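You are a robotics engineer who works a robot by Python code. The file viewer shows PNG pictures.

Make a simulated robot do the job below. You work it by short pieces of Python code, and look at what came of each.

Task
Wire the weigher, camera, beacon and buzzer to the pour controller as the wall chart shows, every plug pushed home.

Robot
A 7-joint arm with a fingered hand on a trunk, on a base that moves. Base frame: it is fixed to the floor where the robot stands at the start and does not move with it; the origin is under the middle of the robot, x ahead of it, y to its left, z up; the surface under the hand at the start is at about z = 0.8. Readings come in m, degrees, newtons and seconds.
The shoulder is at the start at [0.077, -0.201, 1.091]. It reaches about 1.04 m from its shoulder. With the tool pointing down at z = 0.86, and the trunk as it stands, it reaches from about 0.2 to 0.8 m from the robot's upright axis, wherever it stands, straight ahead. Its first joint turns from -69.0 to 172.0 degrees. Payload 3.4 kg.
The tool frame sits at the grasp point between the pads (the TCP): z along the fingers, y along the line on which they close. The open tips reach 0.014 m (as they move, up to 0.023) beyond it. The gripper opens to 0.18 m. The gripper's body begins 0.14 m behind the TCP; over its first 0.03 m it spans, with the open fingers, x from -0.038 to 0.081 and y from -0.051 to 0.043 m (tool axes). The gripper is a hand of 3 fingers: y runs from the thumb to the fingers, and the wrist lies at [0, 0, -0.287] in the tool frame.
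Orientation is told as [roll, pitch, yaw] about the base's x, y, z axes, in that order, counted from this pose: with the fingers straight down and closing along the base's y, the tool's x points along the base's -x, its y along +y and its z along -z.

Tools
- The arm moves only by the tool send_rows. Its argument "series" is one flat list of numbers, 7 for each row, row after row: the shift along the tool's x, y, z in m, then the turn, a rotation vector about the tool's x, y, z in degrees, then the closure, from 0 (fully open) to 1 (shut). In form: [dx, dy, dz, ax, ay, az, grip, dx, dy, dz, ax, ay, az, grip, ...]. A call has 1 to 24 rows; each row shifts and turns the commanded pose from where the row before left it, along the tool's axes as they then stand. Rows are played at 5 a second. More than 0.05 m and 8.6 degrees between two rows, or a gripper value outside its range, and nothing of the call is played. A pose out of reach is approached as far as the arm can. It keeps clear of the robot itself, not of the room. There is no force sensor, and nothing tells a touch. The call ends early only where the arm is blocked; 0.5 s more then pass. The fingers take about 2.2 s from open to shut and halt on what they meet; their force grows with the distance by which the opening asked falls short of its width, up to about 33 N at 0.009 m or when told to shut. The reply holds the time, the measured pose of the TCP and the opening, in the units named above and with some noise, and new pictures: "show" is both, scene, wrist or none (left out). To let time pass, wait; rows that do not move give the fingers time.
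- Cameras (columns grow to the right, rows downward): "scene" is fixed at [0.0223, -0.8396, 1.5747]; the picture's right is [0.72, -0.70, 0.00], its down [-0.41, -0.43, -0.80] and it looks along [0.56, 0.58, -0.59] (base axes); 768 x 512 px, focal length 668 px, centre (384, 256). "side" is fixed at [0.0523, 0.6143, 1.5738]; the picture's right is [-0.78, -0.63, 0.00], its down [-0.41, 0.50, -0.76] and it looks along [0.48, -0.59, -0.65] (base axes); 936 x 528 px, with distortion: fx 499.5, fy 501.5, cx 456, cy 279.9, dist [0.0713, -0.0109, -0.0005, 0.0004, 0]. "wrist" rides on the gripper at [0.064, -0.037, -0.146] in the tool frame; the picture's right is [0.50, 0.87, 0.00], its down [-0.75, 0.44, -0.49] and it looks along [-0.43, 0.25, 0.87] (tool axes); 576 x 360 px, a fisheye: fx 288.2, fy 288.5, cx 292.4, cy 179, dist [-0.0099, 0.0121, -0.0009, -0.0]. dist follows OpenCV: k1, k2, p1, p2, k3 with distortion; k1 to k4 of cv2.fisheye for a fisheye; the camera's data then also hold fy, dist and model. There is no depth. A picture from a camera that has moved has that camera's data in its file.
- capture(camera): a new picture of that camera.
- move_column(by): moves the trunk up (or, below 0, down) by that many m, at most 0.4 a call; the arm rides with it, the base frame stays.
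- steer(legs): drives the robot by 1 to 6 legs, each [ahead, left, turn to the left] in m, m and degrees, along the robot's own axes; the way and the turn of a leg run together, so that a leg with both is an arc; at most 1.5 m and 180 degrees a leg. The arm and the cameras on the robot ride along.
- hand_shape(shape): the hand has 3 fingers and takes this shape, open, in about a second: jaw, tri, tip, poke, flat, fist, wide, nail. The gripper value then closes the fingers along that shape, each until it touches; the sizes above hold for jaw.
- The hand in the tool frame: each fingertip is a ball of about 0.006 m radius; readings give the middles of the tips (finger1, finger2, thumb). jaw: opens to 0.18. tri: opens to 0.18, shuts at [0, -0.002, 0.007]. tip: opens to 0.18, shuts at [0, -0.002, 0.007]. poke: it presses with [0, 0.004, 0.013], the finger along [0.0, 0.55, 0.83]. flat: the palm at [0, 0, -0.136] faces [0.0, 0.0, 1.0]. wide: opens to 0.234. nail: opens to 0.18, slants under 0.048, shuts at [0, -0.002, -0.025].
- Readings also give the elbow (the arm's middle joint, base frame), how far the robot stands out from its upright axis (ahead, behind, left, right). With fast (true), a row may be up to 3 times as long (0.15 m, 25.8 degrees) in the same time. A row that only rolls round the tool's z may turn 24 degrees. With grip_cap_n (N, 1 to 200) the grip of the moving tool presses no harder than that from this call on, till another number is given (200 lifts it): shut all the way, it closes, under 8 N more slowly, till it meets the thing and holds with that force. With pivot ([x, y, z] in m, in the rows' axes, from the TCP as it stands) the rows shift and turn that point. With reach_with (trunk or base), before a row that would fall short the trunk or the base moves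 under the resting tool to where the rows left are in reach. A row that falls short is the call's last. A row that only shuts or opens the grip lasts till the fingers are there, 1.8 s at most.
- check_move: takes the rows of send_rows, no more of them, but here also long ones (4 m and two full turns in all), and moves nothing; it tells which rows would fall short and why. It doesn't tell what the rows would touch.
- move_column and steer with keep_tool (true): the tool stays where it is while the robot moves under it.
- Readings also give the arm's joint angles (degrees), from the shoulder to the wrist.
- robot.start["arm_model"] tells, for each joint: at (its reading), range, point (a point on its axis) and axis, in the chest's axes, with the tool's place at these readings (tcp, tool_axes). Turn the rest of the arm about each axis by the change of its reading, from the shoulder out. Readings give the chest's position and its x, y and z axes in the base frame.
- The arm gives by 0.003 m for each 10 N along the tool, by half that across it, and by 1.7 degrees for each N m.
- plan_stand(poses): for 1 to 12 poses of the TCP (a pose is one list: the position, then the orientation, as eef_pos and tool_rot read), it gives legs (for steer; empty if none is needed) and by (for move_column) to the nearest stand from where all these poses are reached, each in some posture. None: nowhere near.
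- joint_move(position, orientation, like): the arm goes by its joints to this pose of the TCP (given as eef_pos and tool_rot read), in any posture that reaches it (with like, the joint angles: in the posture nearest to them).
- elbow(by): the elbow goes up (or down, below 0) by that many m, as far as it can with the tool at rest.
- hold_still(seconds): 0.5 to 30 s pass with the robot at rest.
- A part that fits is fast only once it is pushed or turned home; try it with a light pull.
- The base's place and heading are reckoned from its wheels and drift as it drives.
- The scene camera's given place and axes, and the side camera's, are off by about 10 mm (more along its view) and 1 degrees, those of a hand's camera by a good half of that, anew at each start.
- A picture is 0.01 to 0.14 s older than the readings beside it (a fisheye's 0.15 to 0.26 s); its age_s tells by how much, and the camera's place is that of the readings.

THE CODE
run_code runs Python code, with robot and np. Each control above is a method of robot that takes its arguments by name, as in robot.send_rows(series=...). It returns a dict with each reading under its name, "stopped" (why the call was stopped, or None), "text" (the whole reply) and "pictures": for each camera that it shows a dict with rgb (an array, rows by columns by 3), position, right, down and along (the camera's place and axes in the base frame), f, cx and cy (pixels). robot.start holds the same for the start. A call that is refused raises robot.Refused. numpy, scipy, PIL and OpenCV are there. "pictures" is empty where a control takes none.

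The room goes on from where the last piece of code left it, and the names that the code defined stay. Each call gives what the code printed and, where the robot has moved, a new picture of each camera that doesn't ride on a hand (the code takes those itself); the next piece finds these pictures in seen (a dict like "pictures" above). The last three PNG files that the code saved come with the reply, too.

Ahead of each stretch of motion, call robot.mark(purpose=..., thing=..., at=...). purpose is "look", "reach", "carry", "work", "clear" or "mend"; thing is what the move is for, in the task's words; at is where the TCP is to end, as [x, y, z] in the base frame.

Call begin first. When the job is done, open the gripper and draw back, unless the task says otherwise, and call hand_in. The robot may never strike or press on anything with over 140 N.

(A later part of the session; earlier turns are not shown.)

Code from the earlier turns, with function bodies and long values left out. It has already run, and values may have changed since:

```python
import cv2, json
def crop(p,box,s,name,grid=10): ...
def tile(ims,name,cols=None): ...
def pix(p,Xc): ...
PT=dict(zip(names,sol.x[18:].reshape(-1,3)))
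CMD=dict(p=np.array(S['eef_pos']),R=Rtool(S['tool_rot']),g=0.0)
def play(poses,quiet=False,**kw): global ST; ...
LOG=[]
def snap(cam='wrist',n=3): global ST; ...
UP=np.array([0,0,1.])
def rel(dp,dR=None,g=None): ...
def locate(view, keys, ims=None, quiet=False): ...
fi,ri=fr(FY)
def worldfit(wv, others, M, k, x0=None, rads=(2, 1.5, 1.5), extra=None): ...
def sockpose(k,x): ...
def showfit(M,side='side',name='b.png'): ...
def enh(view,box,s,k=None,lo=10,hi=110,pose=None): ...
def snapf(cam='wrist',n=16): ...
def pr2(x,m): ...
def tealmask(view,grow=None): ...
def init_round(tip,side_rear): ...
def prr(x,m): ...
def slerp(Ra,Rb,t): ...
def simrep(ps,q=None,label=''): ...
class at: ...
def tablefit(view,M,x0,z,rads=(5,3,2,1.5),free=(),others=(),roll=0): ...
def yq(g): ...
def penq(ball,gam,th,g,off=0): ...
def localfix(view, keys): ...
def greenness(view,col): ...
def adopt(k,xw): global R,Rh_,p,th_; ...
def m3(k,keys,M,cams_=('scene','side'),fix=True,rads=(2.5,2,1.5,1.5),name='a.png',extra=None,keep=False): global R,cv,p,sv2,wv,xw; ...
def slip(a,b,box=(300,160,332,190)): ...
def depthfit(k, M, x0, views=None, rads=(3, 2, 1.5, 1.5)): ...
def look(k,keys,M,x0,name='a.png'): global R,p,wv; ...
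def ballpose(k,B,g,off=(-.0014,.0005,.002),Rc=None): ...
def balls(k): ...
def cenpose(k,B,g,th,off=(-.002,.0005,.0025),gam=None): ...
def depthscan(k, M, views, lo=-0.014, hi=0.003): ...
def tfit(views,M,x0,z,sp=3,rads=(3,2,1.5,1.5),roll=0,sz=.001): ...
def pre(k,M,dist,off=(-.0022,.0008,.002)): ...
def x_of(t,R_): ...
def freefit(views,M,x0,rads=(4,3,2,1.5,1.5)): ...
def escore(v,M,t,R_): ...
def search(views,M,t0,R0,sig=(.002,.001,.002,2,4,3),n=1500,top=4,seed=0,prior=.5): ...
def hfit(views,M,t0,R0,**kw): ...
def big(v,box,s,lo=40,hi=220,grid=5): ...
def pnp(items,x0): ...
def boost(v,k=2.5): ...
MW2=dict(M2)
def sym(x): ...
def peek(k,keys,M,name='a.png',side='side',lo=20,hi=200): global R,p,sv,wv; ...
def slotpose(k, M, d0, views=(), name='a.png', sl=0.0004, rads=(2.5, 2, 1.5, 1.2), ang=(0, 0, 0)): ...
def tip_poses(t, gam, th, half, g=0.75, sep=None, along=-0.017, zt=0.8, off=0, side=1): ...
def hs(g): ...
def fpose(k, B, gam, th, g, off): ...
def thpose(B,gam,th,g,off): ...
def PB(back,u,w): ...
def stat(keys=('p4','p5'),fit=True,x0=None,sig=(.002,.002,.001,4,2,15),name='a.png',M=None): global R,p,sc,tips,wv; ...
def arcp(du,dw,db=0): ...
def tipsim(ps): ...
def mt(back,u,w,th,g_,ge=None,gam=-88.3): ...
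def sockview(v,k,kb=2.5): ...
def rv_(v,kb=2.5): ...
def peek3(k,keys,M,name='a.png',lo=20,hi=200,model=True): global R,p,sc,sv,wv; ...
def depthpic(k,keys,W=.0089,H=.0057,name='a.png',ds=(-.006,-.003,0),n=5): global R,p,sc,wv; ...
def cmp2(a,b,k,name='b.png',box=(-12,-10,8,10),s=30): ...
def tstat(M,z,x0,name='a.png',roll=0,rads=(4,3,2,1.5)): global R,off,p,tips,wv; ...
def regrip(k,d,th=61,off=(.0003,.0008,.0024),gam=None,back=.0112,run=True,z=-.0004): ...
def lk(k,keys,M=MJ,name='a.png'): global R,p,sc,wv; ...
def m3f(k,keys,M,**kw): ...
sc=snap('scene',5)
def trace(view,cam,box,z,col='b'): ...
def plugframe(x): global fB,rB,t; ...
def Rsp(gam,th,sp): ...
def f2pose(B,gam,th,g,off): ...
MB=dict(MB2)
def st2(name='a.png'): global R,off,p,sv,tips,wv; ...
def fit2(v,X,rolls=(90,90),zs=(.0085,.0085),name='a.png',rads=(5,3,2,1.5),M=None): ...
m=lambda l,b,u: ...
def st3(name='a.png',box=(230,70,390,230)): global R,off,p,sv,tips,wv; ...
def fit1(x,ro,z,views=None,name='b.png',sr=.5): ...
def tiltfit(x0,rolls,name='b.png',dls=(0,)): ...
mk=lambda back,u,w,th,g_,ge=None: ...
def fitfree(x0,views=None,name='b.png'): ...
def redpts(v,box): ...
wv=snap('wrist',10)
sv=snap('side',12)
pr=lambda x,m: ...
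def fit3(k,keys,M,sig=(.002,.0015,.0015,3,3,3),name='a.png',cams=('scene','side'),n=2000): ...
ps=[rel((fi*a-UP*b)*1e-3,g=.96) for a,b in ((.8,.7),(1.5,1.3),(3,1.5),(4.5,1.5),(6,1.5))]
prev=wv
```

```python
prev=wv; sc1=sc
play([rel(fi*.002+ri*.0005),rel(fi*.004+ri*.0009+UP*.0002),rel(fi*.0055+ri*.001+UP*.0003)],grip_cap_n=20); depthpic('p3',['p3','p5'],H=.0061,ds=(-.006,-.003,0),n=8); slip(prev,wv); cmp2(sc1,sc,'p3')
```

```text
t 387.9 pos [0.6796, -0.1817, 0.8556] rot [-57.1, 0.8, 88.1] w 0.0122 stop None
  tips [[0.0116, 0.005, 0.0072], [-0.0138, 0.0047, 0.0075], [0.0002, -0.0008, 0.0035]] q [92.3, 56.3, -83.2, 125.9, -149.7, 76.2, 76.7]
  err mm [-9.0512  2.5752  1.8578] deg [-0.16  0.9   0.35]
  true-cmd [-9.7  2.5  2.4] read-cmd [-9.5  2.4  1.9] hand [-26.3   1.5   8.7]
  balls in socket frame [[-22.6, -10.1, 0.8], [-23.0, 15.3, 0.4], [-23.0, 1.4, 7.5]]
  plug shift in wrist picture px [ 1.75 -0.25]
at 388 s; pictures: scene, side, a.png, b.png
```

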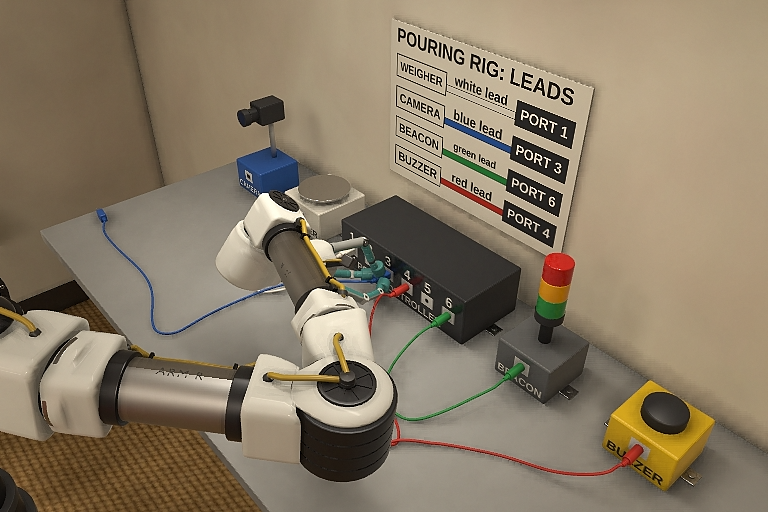

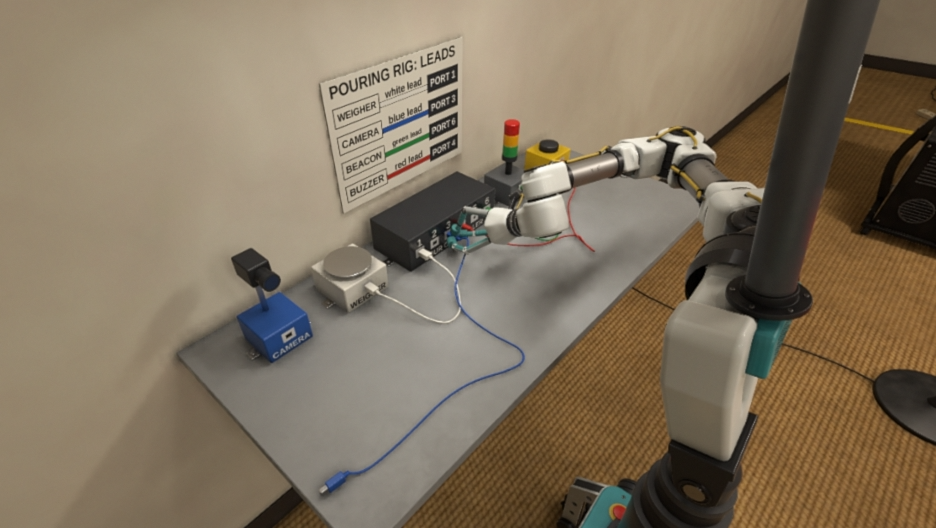

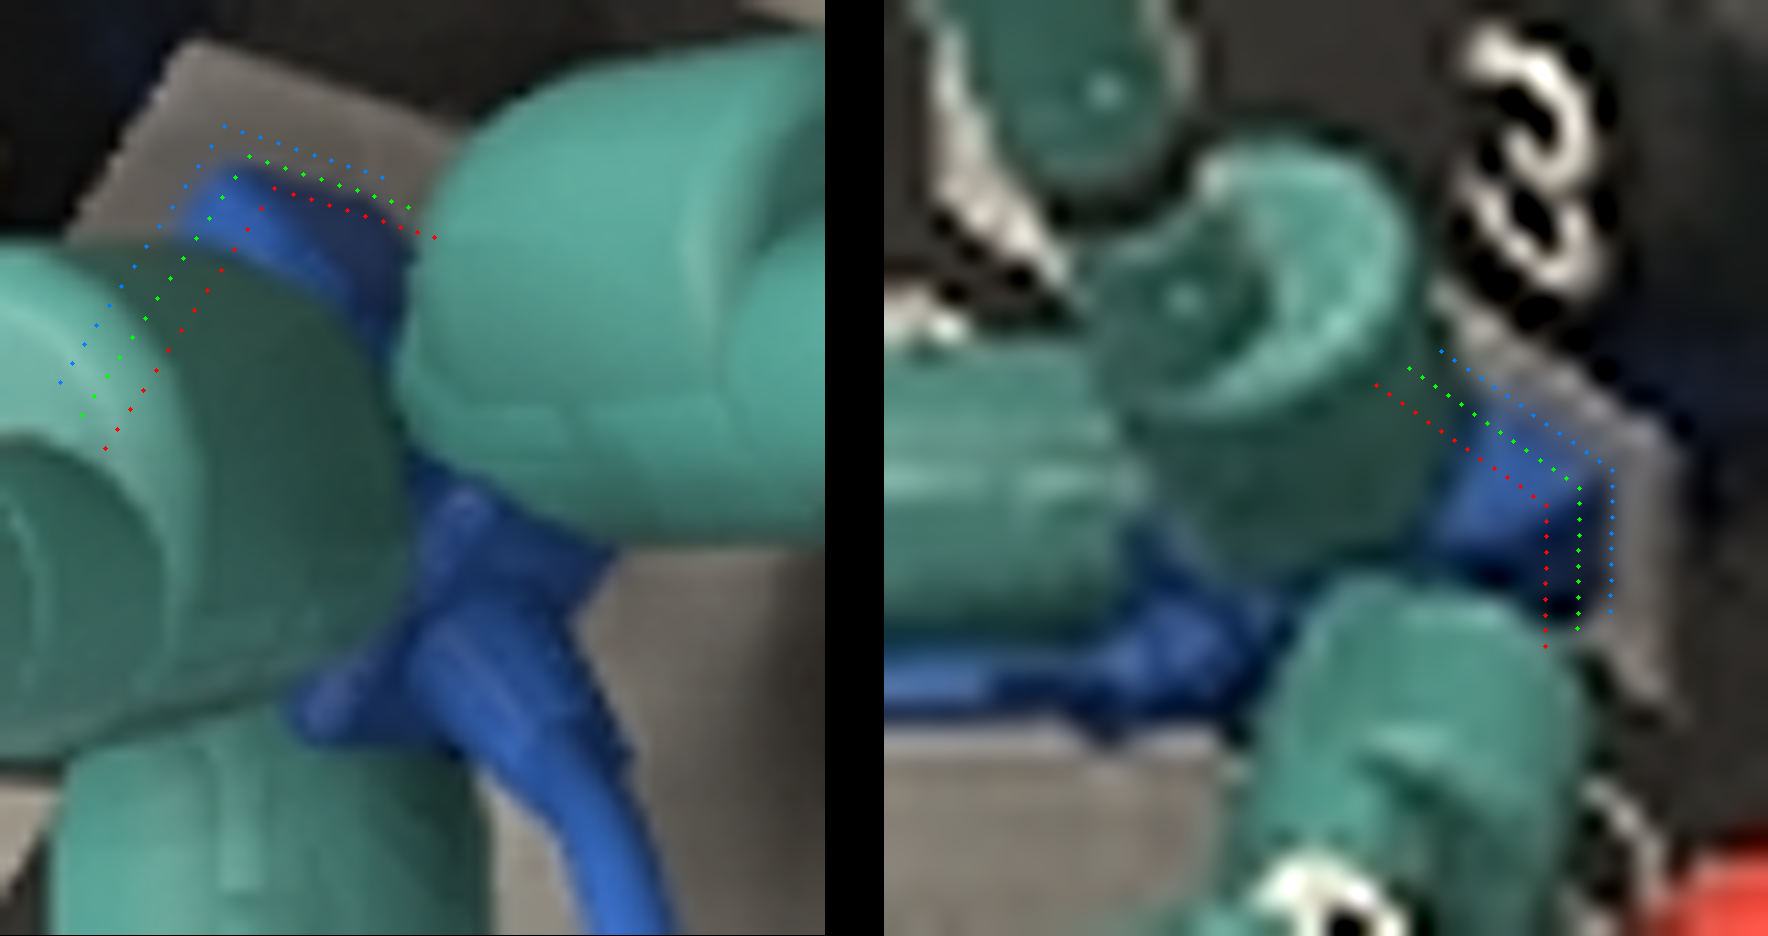

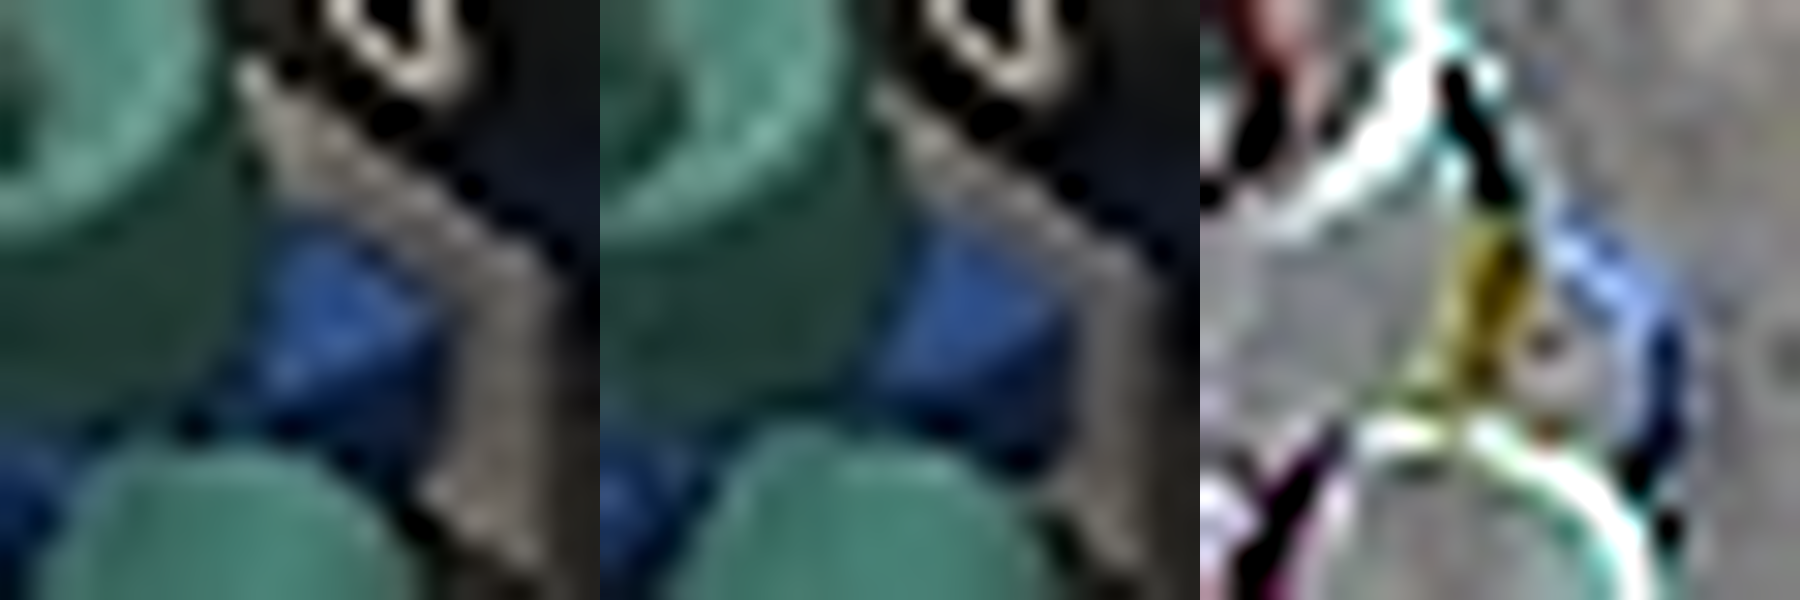

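```python
prev=wv; sc1=sc
play([rel(fi*.0013+ri*.0005),rel(fi*.0026+ri*.0009)],grip_cap_n=21); depthpic('p3',['p3','p5'],H=.0061,ds=(-.006,-.003,0),n=8); slip(prev,wv); cmp2(sc1,sc,'p3')
```

```text
t 388.6 pos [0.6802, -0.182, 0.856] rot [-57.3, 0.6, 87.8] w 0.0124 stop None
  tips [[0.0115, 0.0064, 0.0068], [-0.0138, 0.0047, 0.0075], [0.0005, -0.0006, 0.0032]] q [92.2, 56.1, -83.2, 125.8, -150.0, 76.3, 77.0]
  err mm [-10.986    3.3451   2.2578] deg [0.03 0.69 0.06]
  true-cmd [-11.6   3.3   2. ] read-cmd [-10.7   3.6   1.7] hand [-25.6   1.4   8.3]
  balls in socket frame [[-23.0, -10.1, -0.5], [-22.3, 15.2, 0.1], [-22.6, 1.0, 7.1]]
  plug shift in wrist picture px [1.  0.5]
at 389 s; pictures: scene, side, a.png, b.png
```

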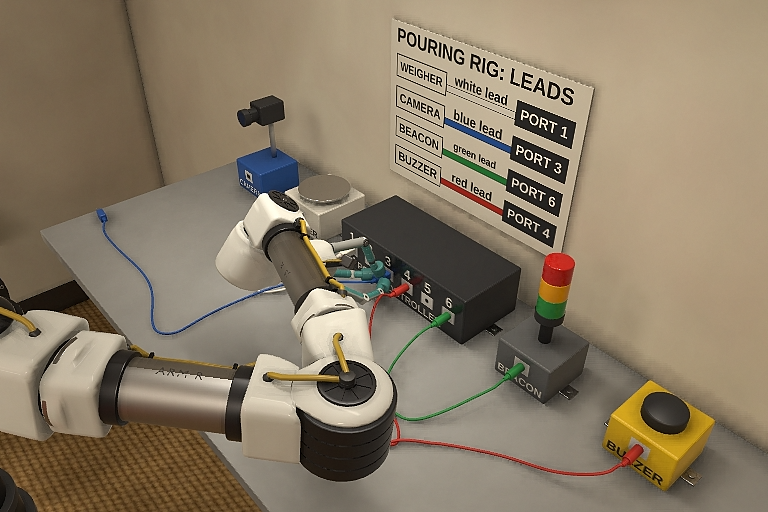

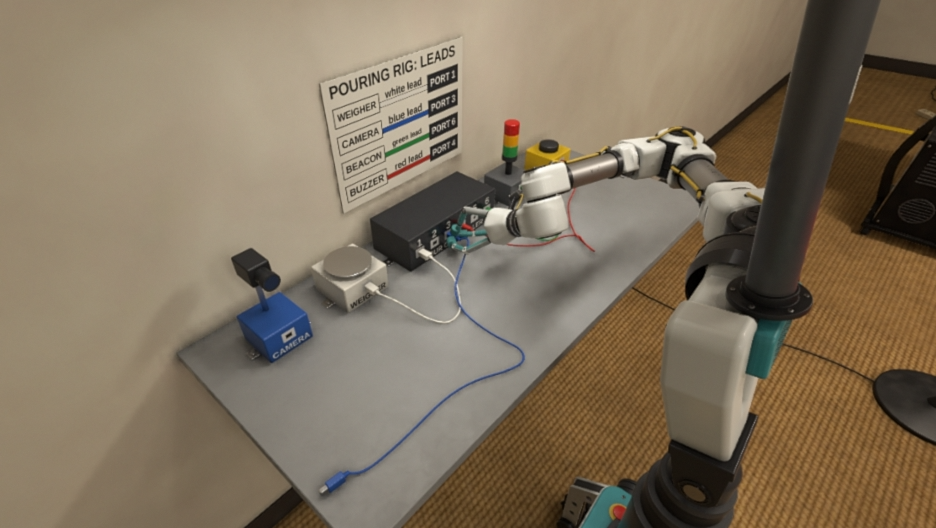

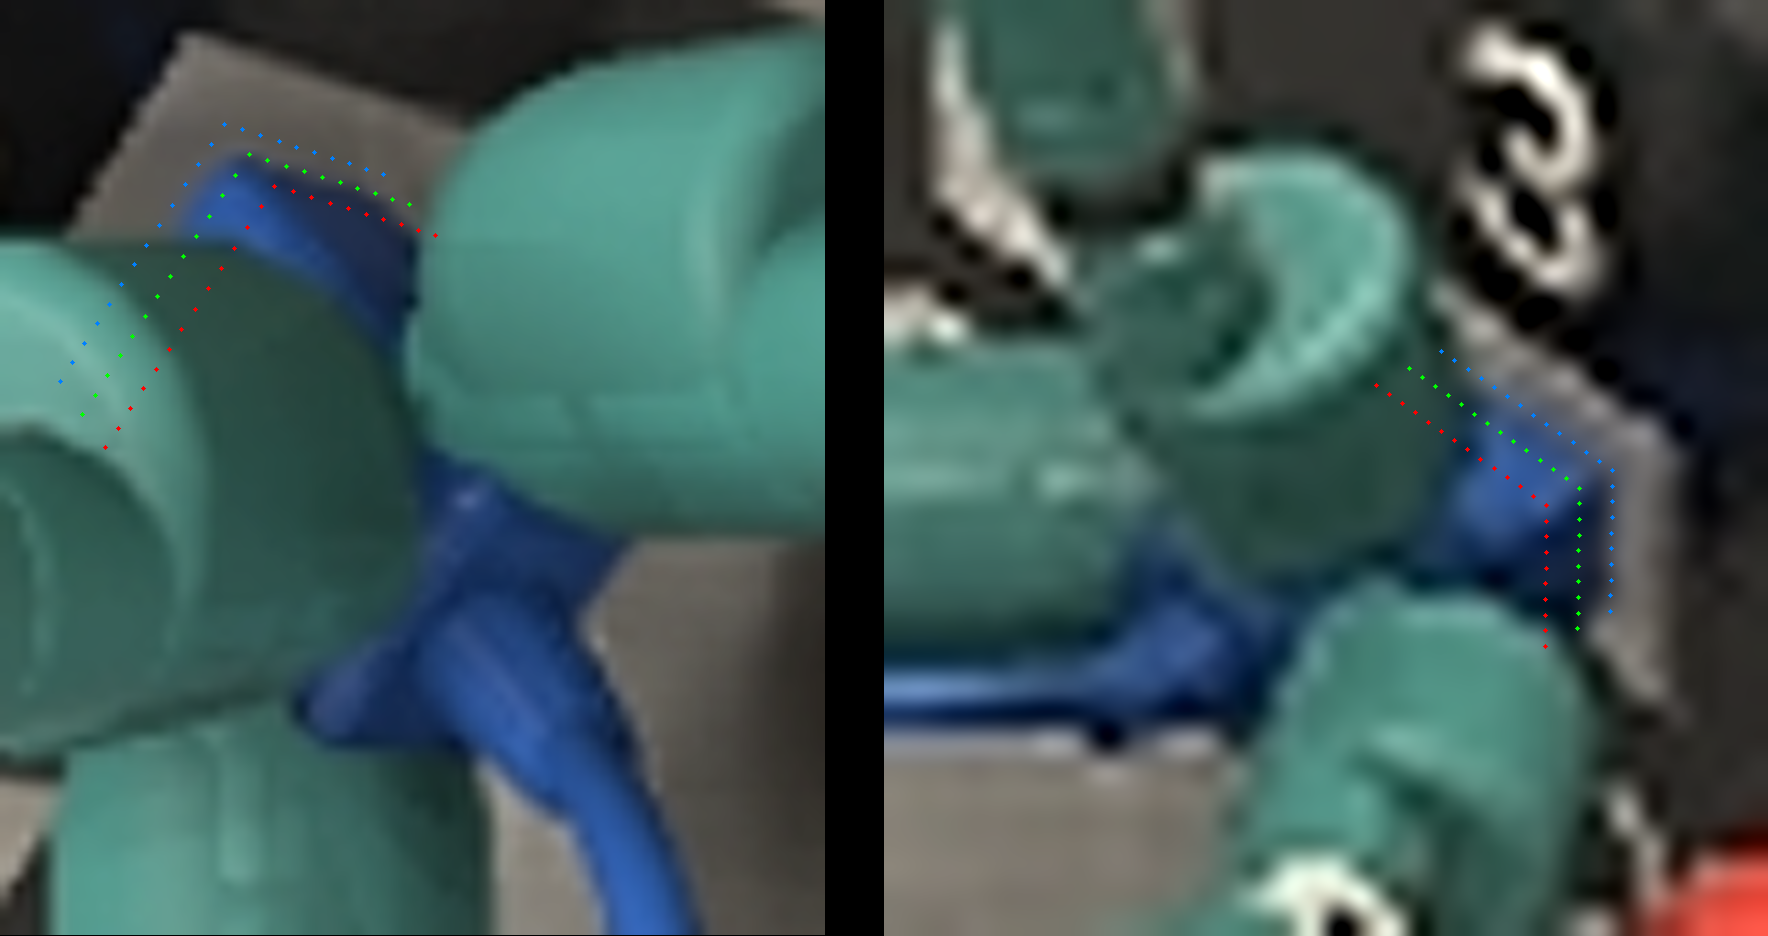

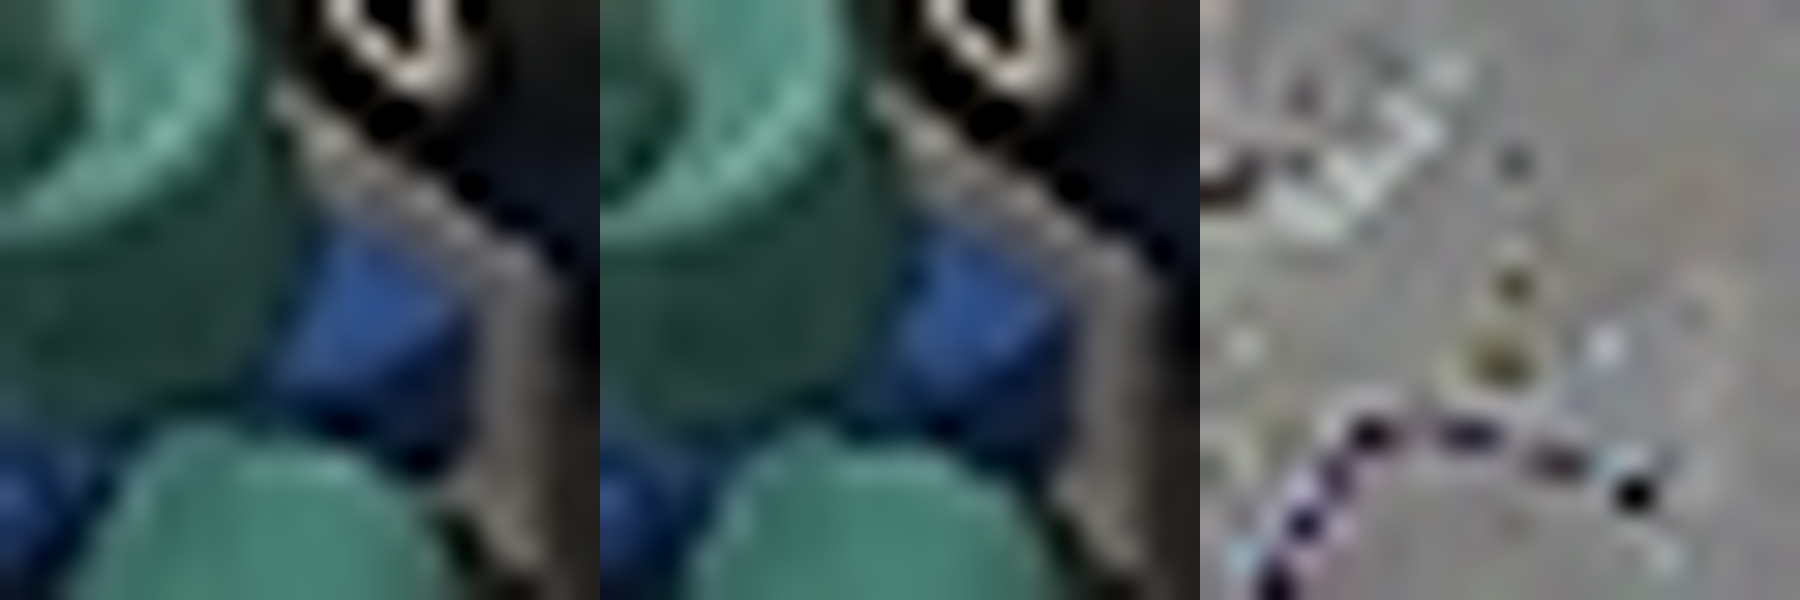

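```python
wv=snap(n=14); sc=snap('scene',14); sv=snap('side',14); p,R=locate(wv,['p3','p4','p5'],quiet=False); localfix(sc,['p2','p5']); localfix(sv,['p2'])
def depthfree(k,M,views,d0s=(-.003,-.0015,0,.001),name='a.png'):
    M2=dict(M); M2['l']=.0005
    for d0 in d0s:
        ex=lambda x:np.r_[x[1]/.0004,x[2]/.0004,x[3]/1.5,x[4]/1.5,x[5]/2]
        x,ims=worldfit(boost(views[0]),[boost(v,1.5) for v in views[1:]],M2,k,x0=np.array([d0,0,0,0,0,0.]),rads=(2.5,2,1.5,1.2),extra=ex)
    tile(ims,name); return x
x=depthfree('p3',MB,[wv,sc,sv])
out=[]
for v,k,H in ((LOG[271],'p1',.0057),(LOG[203],'pW',.0057),(wv,'p3',.0061)):
    o,Rc=v['rpose']; u=pix(v,(PT[k]-o)@Rc)[0]; b=np.array([u[0]-20,u[1]-22,u[0]+24,u[1]+22]).round().astype(int); im=big(v,b,14,0,200,0)
    for d,col in ((-.003,(0,255,0)),(0,(255,0,0))):
        X=np.array([PT[k]+d*fi+ri*.0089+UP*z for z in np.linspace(-H,H,12)]+[PT[k]+d*fi+ri*y+UP*H for y in np.linspace(0,.0089,8)])
        for q in pix(v,(X-o)@Rc): cv2.circle(im,tuple(((q-b[:2]+.5)*14).astype(int)),2,col,-1)
    out.append(im)
tile(out,'b.png')
```

```text
plate p3 [ 7.8  2.9 -6.4] 26
  plate p4 [-1.7  0.7  1.5] 54
  plate p5 [-2.3  1.4  2.2] 39
   scene p2 [0.08 0.09] 13
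   scene p5 [0.22 0.1 ] 92
   side p2 [0.14 0.07] 91
  body front [-0.89  0.35 -0.06] tip [-0.39  0.35 -0.06] ypr [0.2 0.1 1.1] sd [0.27 0.19 0.26] [0.4 0.5 1. ]
  body front [-0.78  0.37 -0.09] tip [-0.28  0.37 -0.09] ypr [0.3 0.3 1.4] sd [0.26 0.19 0.26] [0.4 0.6 1. ]
  body front [-0.55  0.39 -0.22] tip [-0.05  0.4  -0.23] ypr [0.5 0.8 1.4] sd [0.26 0.2  0.26] [0.4 0.6 1. ]
  body front [-0.58  0.37 -0.2 ] tip [-0.08  0.37 -0.21] ypr [0.5 0.7 1.7] sd [0.26 0.2  0.26] [0.4 0.6 1. ]
at 389 s; pictures: a.png, b.png
```

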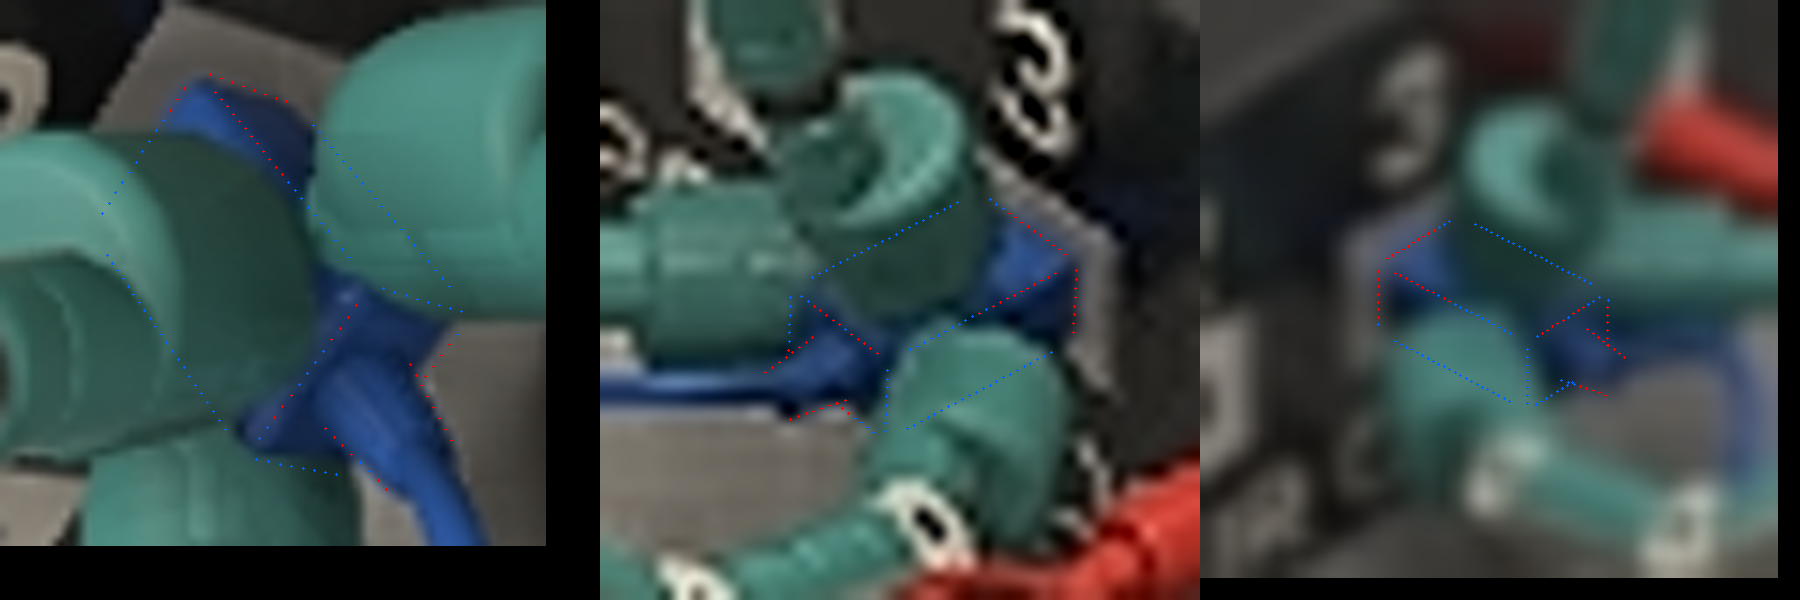

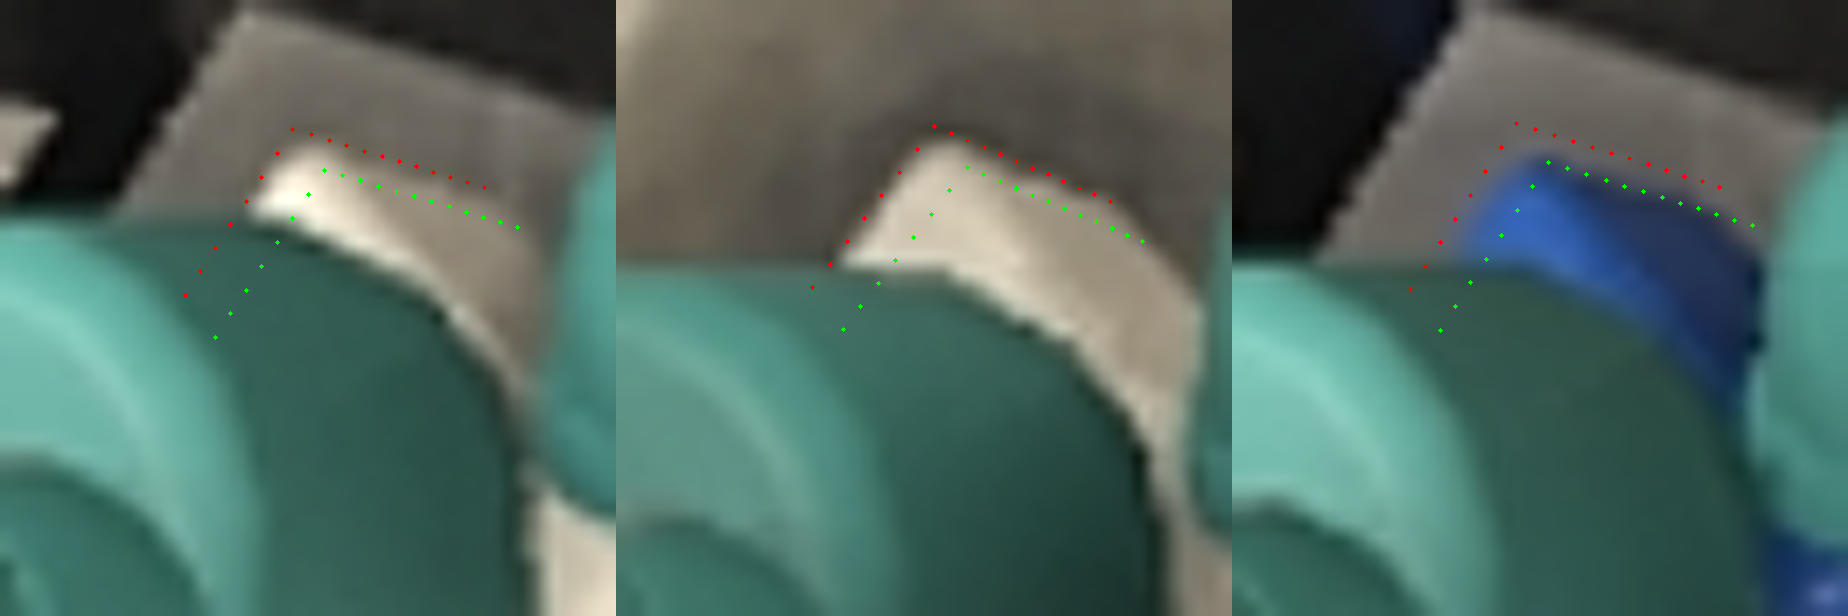

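```python
wv_keep,sc_keep,sv_keep=wv,sc,sv
for i,k in ((271,'p1'),(274,'p1'),(276,'p1'),(203,'pW'),(205,'pW')):
    v=LOG[i]; s=LOG[i+1] if LOG[i+1]['cam']=='scene' else None
    if s is not None and 'rpose' not in s:
        try: localfix(s,['p2','p3'] if k=='p1' else ['p1','p2'])
        except Exception as e: print(e)
    print(i,k); depthfree(k,MW2,[v]+([s] if s is not None else []),d0s=(-.0015,0),name='c.png')
print('blue, wrist+scene'); depthfree('p3',MB,[wv,sc],d0s=(-.0015,0),name='c.png')
print('blue scene+side'); depthfree('p3',MB,[sc,sv],d0s=(-.0015,0),name='c.png');
```

```text
scene p2 [0.13 0.08] 92
   scene p3 [0.17 0.08] 92
271 p1
  body front [-0.33  0.22 -0.08] tip [ 0.17  0.24 -0.07] ypr [ 2.1 -0.3  1.4] sd [0.35 0.21 0.33] [0.4 0.6 1.2]
  body front [-0.26  0.22 -0.11] tip [ 0.24  0.24 -0.11] ypr [ 2.1 -0.4  1.4] sd [0.35 0.22 0.32] [0.4 0.6 1.2]
   scene p2 [0.13 0.07] 92
   scene p3 [0.17 0.08] 92
274 p1
  body front [-0.44  0.09 -0.05] tip [ 0.06  0.09 -0.05] ypr [ 1.  -0.1  0.4] sd [0.37 0.22 0.33] [0.4 0.7 1.3]
  body front [-0.42  0.09 -0.06] tip [ 0.08  0.1  -0.05] ypr [ 1.  -0.1  0.5] sd [0.37 0.22 0.33] [0.4 0.7 1.3]
   scene p2 [0.12 0.07] 92
   scene p3 [0.17 0.07] 92
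276 p1
  body front [-0.25  0.01 -0.16] tip [ 0.25  0.02 -0.16] ypr [0.9 0.3 0.6] sd [0.38 0.21 0.33] [0.4 0.7 1.2]
  body front [-0.27 -0.01 -0.18] tip [ 0.23  0.   -0.18] ypr [0.9 0.4 0.7] sd [0.38 0.21 0.33] [0.4 0.7 1.2]
203 pW
  body front [-0.14  0.1  -0.06] tip [ 0.36  0.11 -0.06] ypr [ 0.9 -0.  -0.6] sd [0.46 0.19 0.37] [0.4 0.8 1.1]
  body front [-0.1   0.08 -0.07] tip [ 0.4   0.09 -0.08] ypr [1.1 0.4 0.1] sd [0.45 0.19 0.37] [0.4 0.8 1.1]
205 pW
  body front [ 0.65 -0.16 -0.14] tip [ 1.15 -0.16 -0.13] ypr [ 0.5 -1.1 -0.7] sd [0.5  0.18 0.37] [0.4 0.8 0.9]
  body front [ 0.65 -0.16 -0.14] tip [ 1.15 -0.16 -0.13] ypr [ 0.5 -1.1 -0.7] sd [0.5  0.18 0.37] [0.4 0.8 0.9]
blue, wrist+scene
  body front [-0.15  0.55 -0.16] tip [ 0.35  0.55 -0.15] ypr [-0.2 -0.9  2.2] sd [0.36 0.22 0.32] [0.4 0.6 1.1]
  body front [-0.13  0.52 -0.17] tip [ 0.37  0.52 -0.16] ypr [-0.1 -0.7  2.6] sd [0.35 0.22 0.31] [0.4 0.6 1. ]
blue scene+side
  body front [-0.38 -0.15 -0.21] tip [ 0.12 -0.15 -0.22] ypr [0.2 0.9 0.4] sd [0.3  0.31 0.29] [0.8 0.7 1.4]
  body front [-0.37 -0.14 -0.23] tip [ 0.13 -0.14 -0.23] ypr [0.2 0.8 0.3] sd [0.3  0.31 0.29] [0.8 0.7 1.4]
at 389 s; pictures: c.png
```

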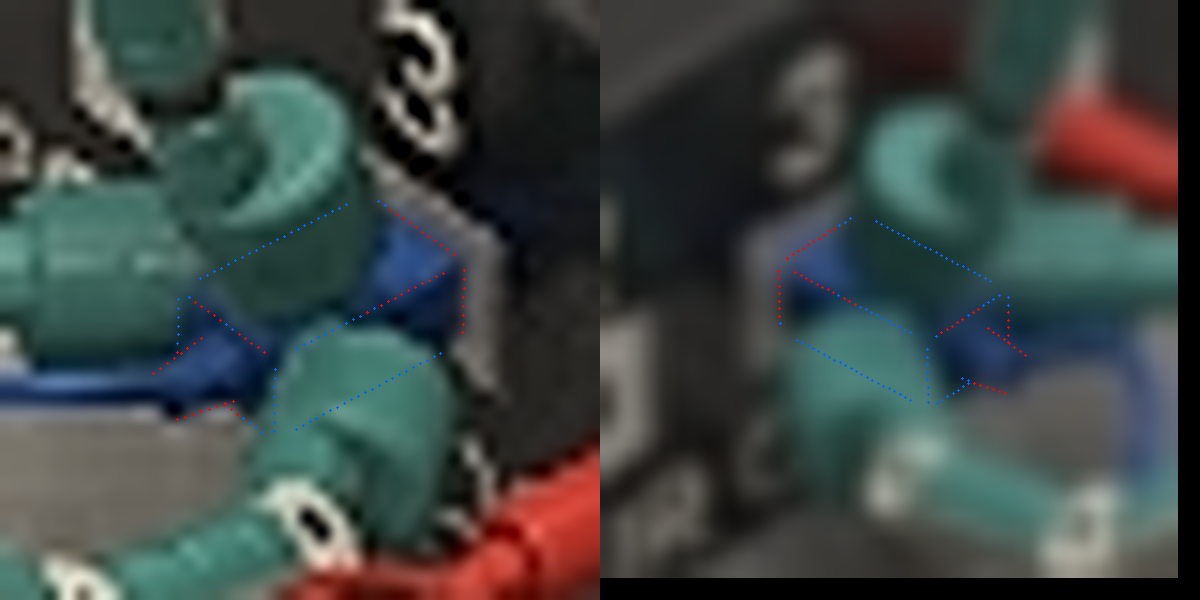

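```python
sc1=sc
ps=[rel(-fi*a*1e-3-ri*l*1e-3,g=.96) for a,l in ((3.5,.7),(7.5,1.5),(11,2.1),(13,2.3),(14.5,2.3))]
play(ps,grip_cap_n=14); depthpic('p3',['p3','p4','p5'],H=.0061,n=8); cmp2(sc1,sc,'p3')
```

```text
t 390.1 pos [0.6771, -0.1815, 0.8549] rot [-57.8, 0.7, 87.4] w 0.0105 stop None
  tips [[0.0122, 0.0038, 0.0072], [-0.0125, 0.0032, 0.0069], [-0.0003, -0.003, 0.0046]] q [91.6, 56.1, -82.9, 127.2, -151.3, 77.8, 78.0]
  err mm [0.2303 0.5917 1.1578] deg [-0.09  0.19 -0.34]
  true-cmd [-0.3  1.1  1.7] read-cmd [ 0.2 -0.5  1.2] hand [-28.9   1.5   8. ]
  balls in socket frame [[-24.5, -10.7, 1.1], [-25.0, 14.0, 1.5], [-23.4, 1.9, 8.1]]
at 390 s; pictures: scene, side, a.png, b.png
```

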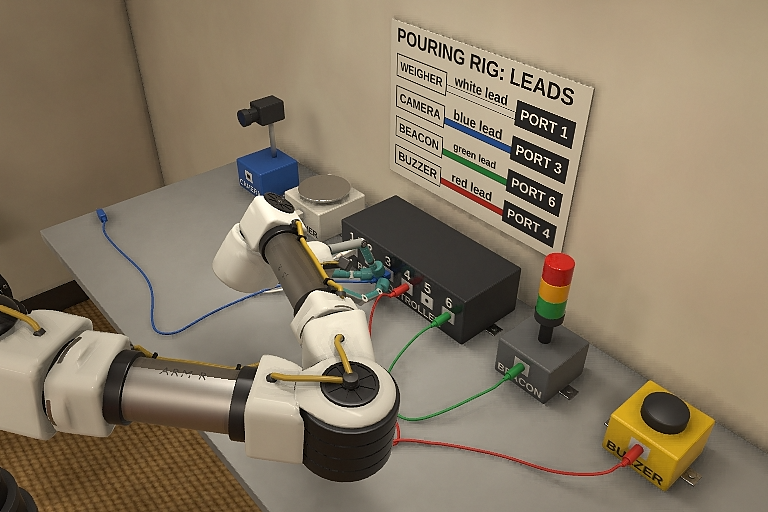

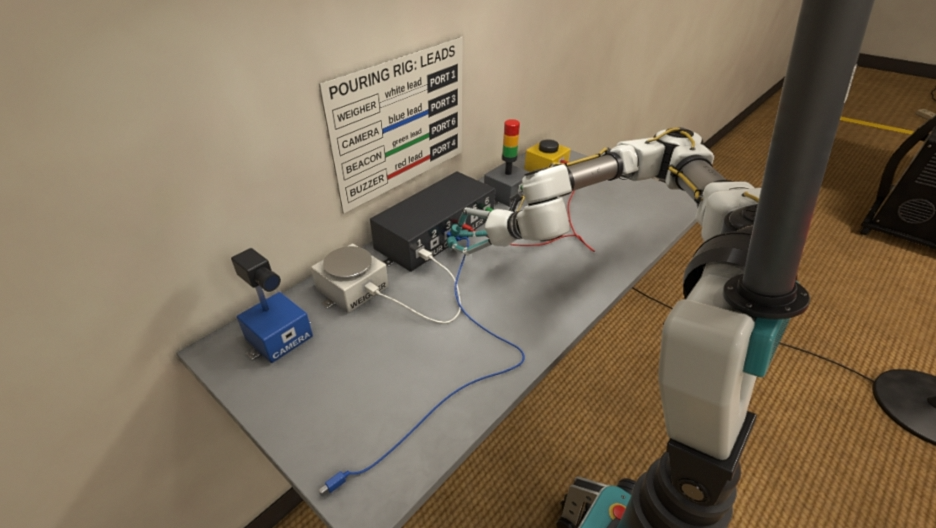

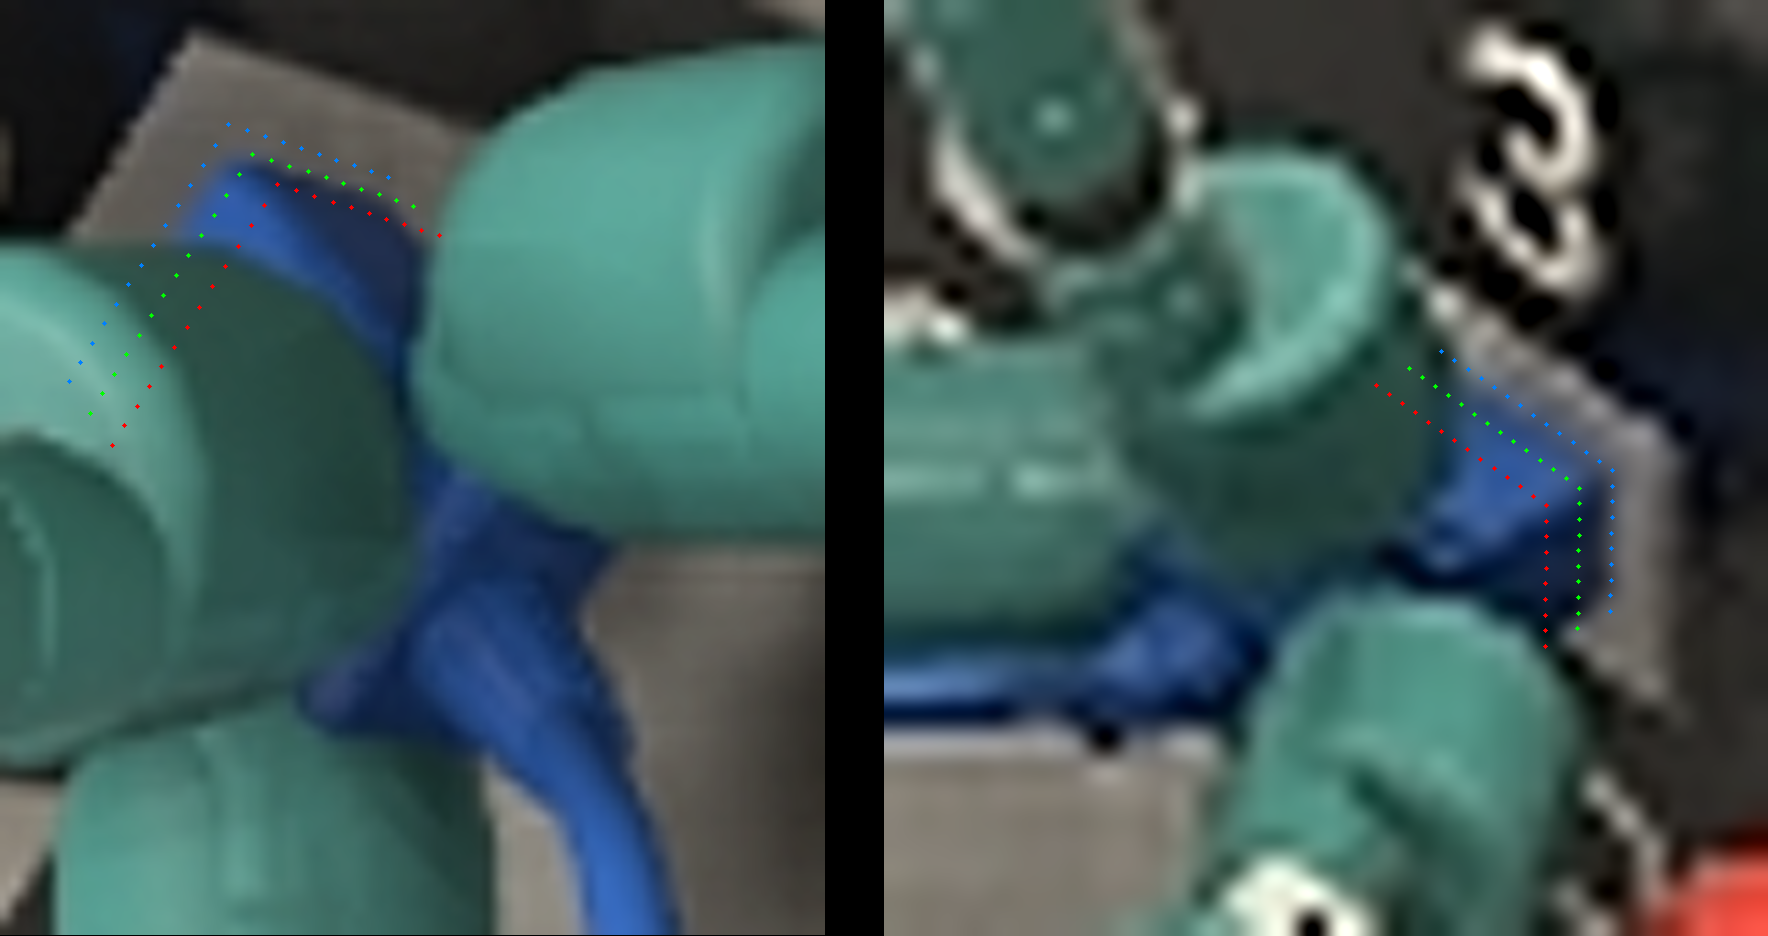

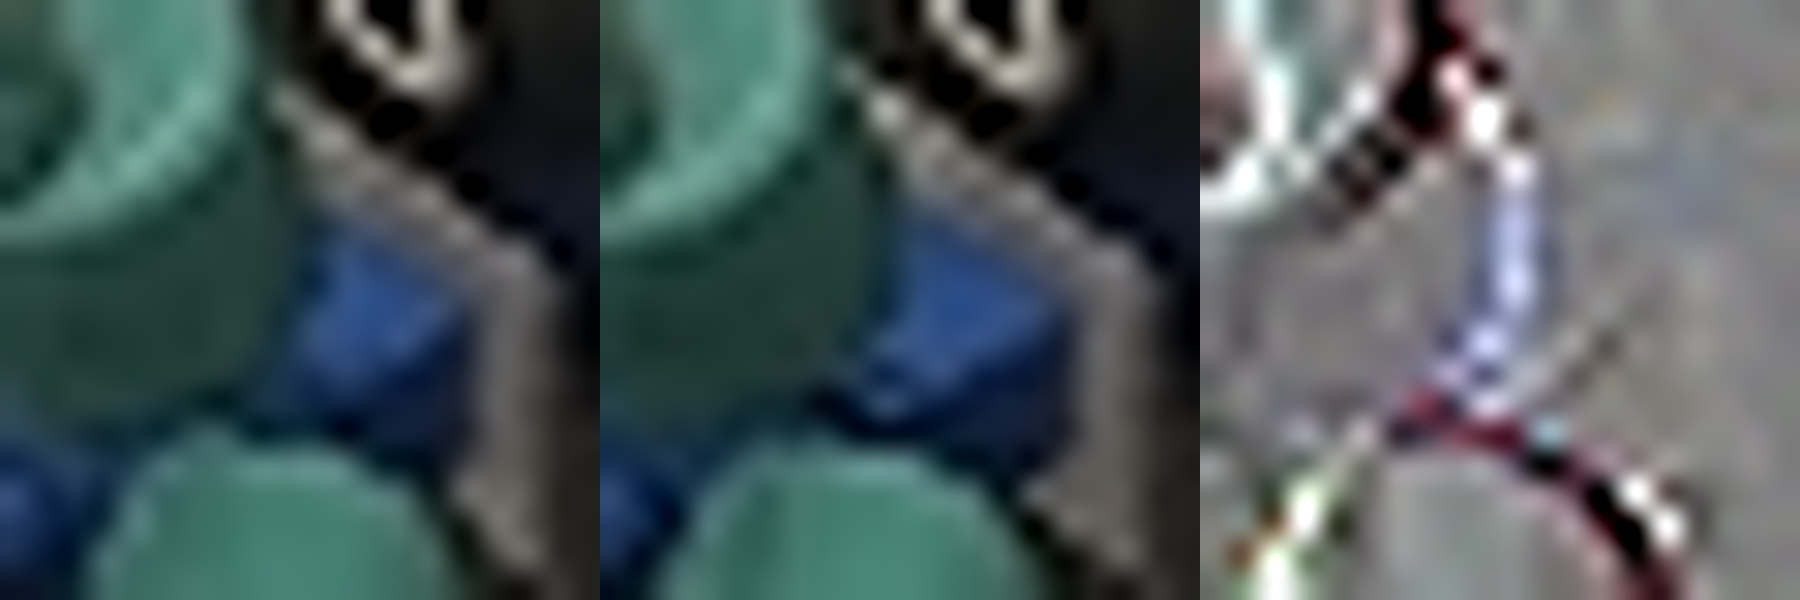

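```python
robot.mark(purpose='clear',thing='blue plug in port 3',at=[float(x) for x in CMD['p']-fi*.02+UP*.022])
ps=[rel(-fi*.001),rel(-fi*.001+UP*.0005,g=.90),rel(-fi*.002+UP*.002,g=.84),rel(-fi*.006+UP*.008,g=.83),rel(-fi*.013+UP*.016,g=.83),rel(-fi*.02+UP*.022,g=.83)]
simrep(ps); play(ps)
wv=snap(n=12); sc=snap('scene',12); sv=snap('side',12); p,R=locate(wv,['p2','p3','p4','p5']); localfix(sc,['p4','p5']); localfix(sv,['p2'])
x=depthfree('p3',MB,[wv,sc,sv],d0s=(-.0015,0)); crop(wv,(180,60,420,330),4,'b.png',0);
```

```text
6 rows end [  93.   58.  -82.  131. -149.   79.   78.] elb [ 0.31 -0.51  1.06] low 1.05 marg [77. 80. 64. 13. 12. 36. 94.] err 0.0 dq 1.0
t 392.6 pos [0.6545, -0.1801, 0.8781] rot [-57.7, 0.7, 87.5] w 0.0307 stop None
  tips [[0.0198, 0.0111, 0.0073], [-0.0194, 0.0108, 0.0073], [0.0005, -0.0208, 0.0068]] q [93.6, 57.3, -82.1, 131.0, -148.4, 80.6, 78.3]
  err mm [-2.4135  0.6696  2.3578] deg [-0.08  0.29 -0.24]
  plate p2 [-2.9 -2.3  1.6] 92
  plate p3 [-2.5 -1.8  1.6] 57
  plate p4 [-1.2 -1.3  0.4] 55
  plate p5 [-2.1 -1.2  1. ] 61
   scene p4 [0.58 0.28] 78
   scene p5 [0.22 0.09] 92
   side p2 [0.18 0.04] 91
  body front [-1.13 -0.13  0.33] tip [-0.63 -0.13  0.32] ypr [0.4 1.9 0.1] sd [0.21 0.13 0.18] [0.3 0.4 0.6]
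  body front [-1.12 -0.13  0.33] tip [-0.62 -0.13  0.31] ypr [0.4 1.9 0.1] sd [0.21 0.13 0.19] [0.3 0.4 0.6]
at 393 s; pictures: scene, side, a.png, b.png
```

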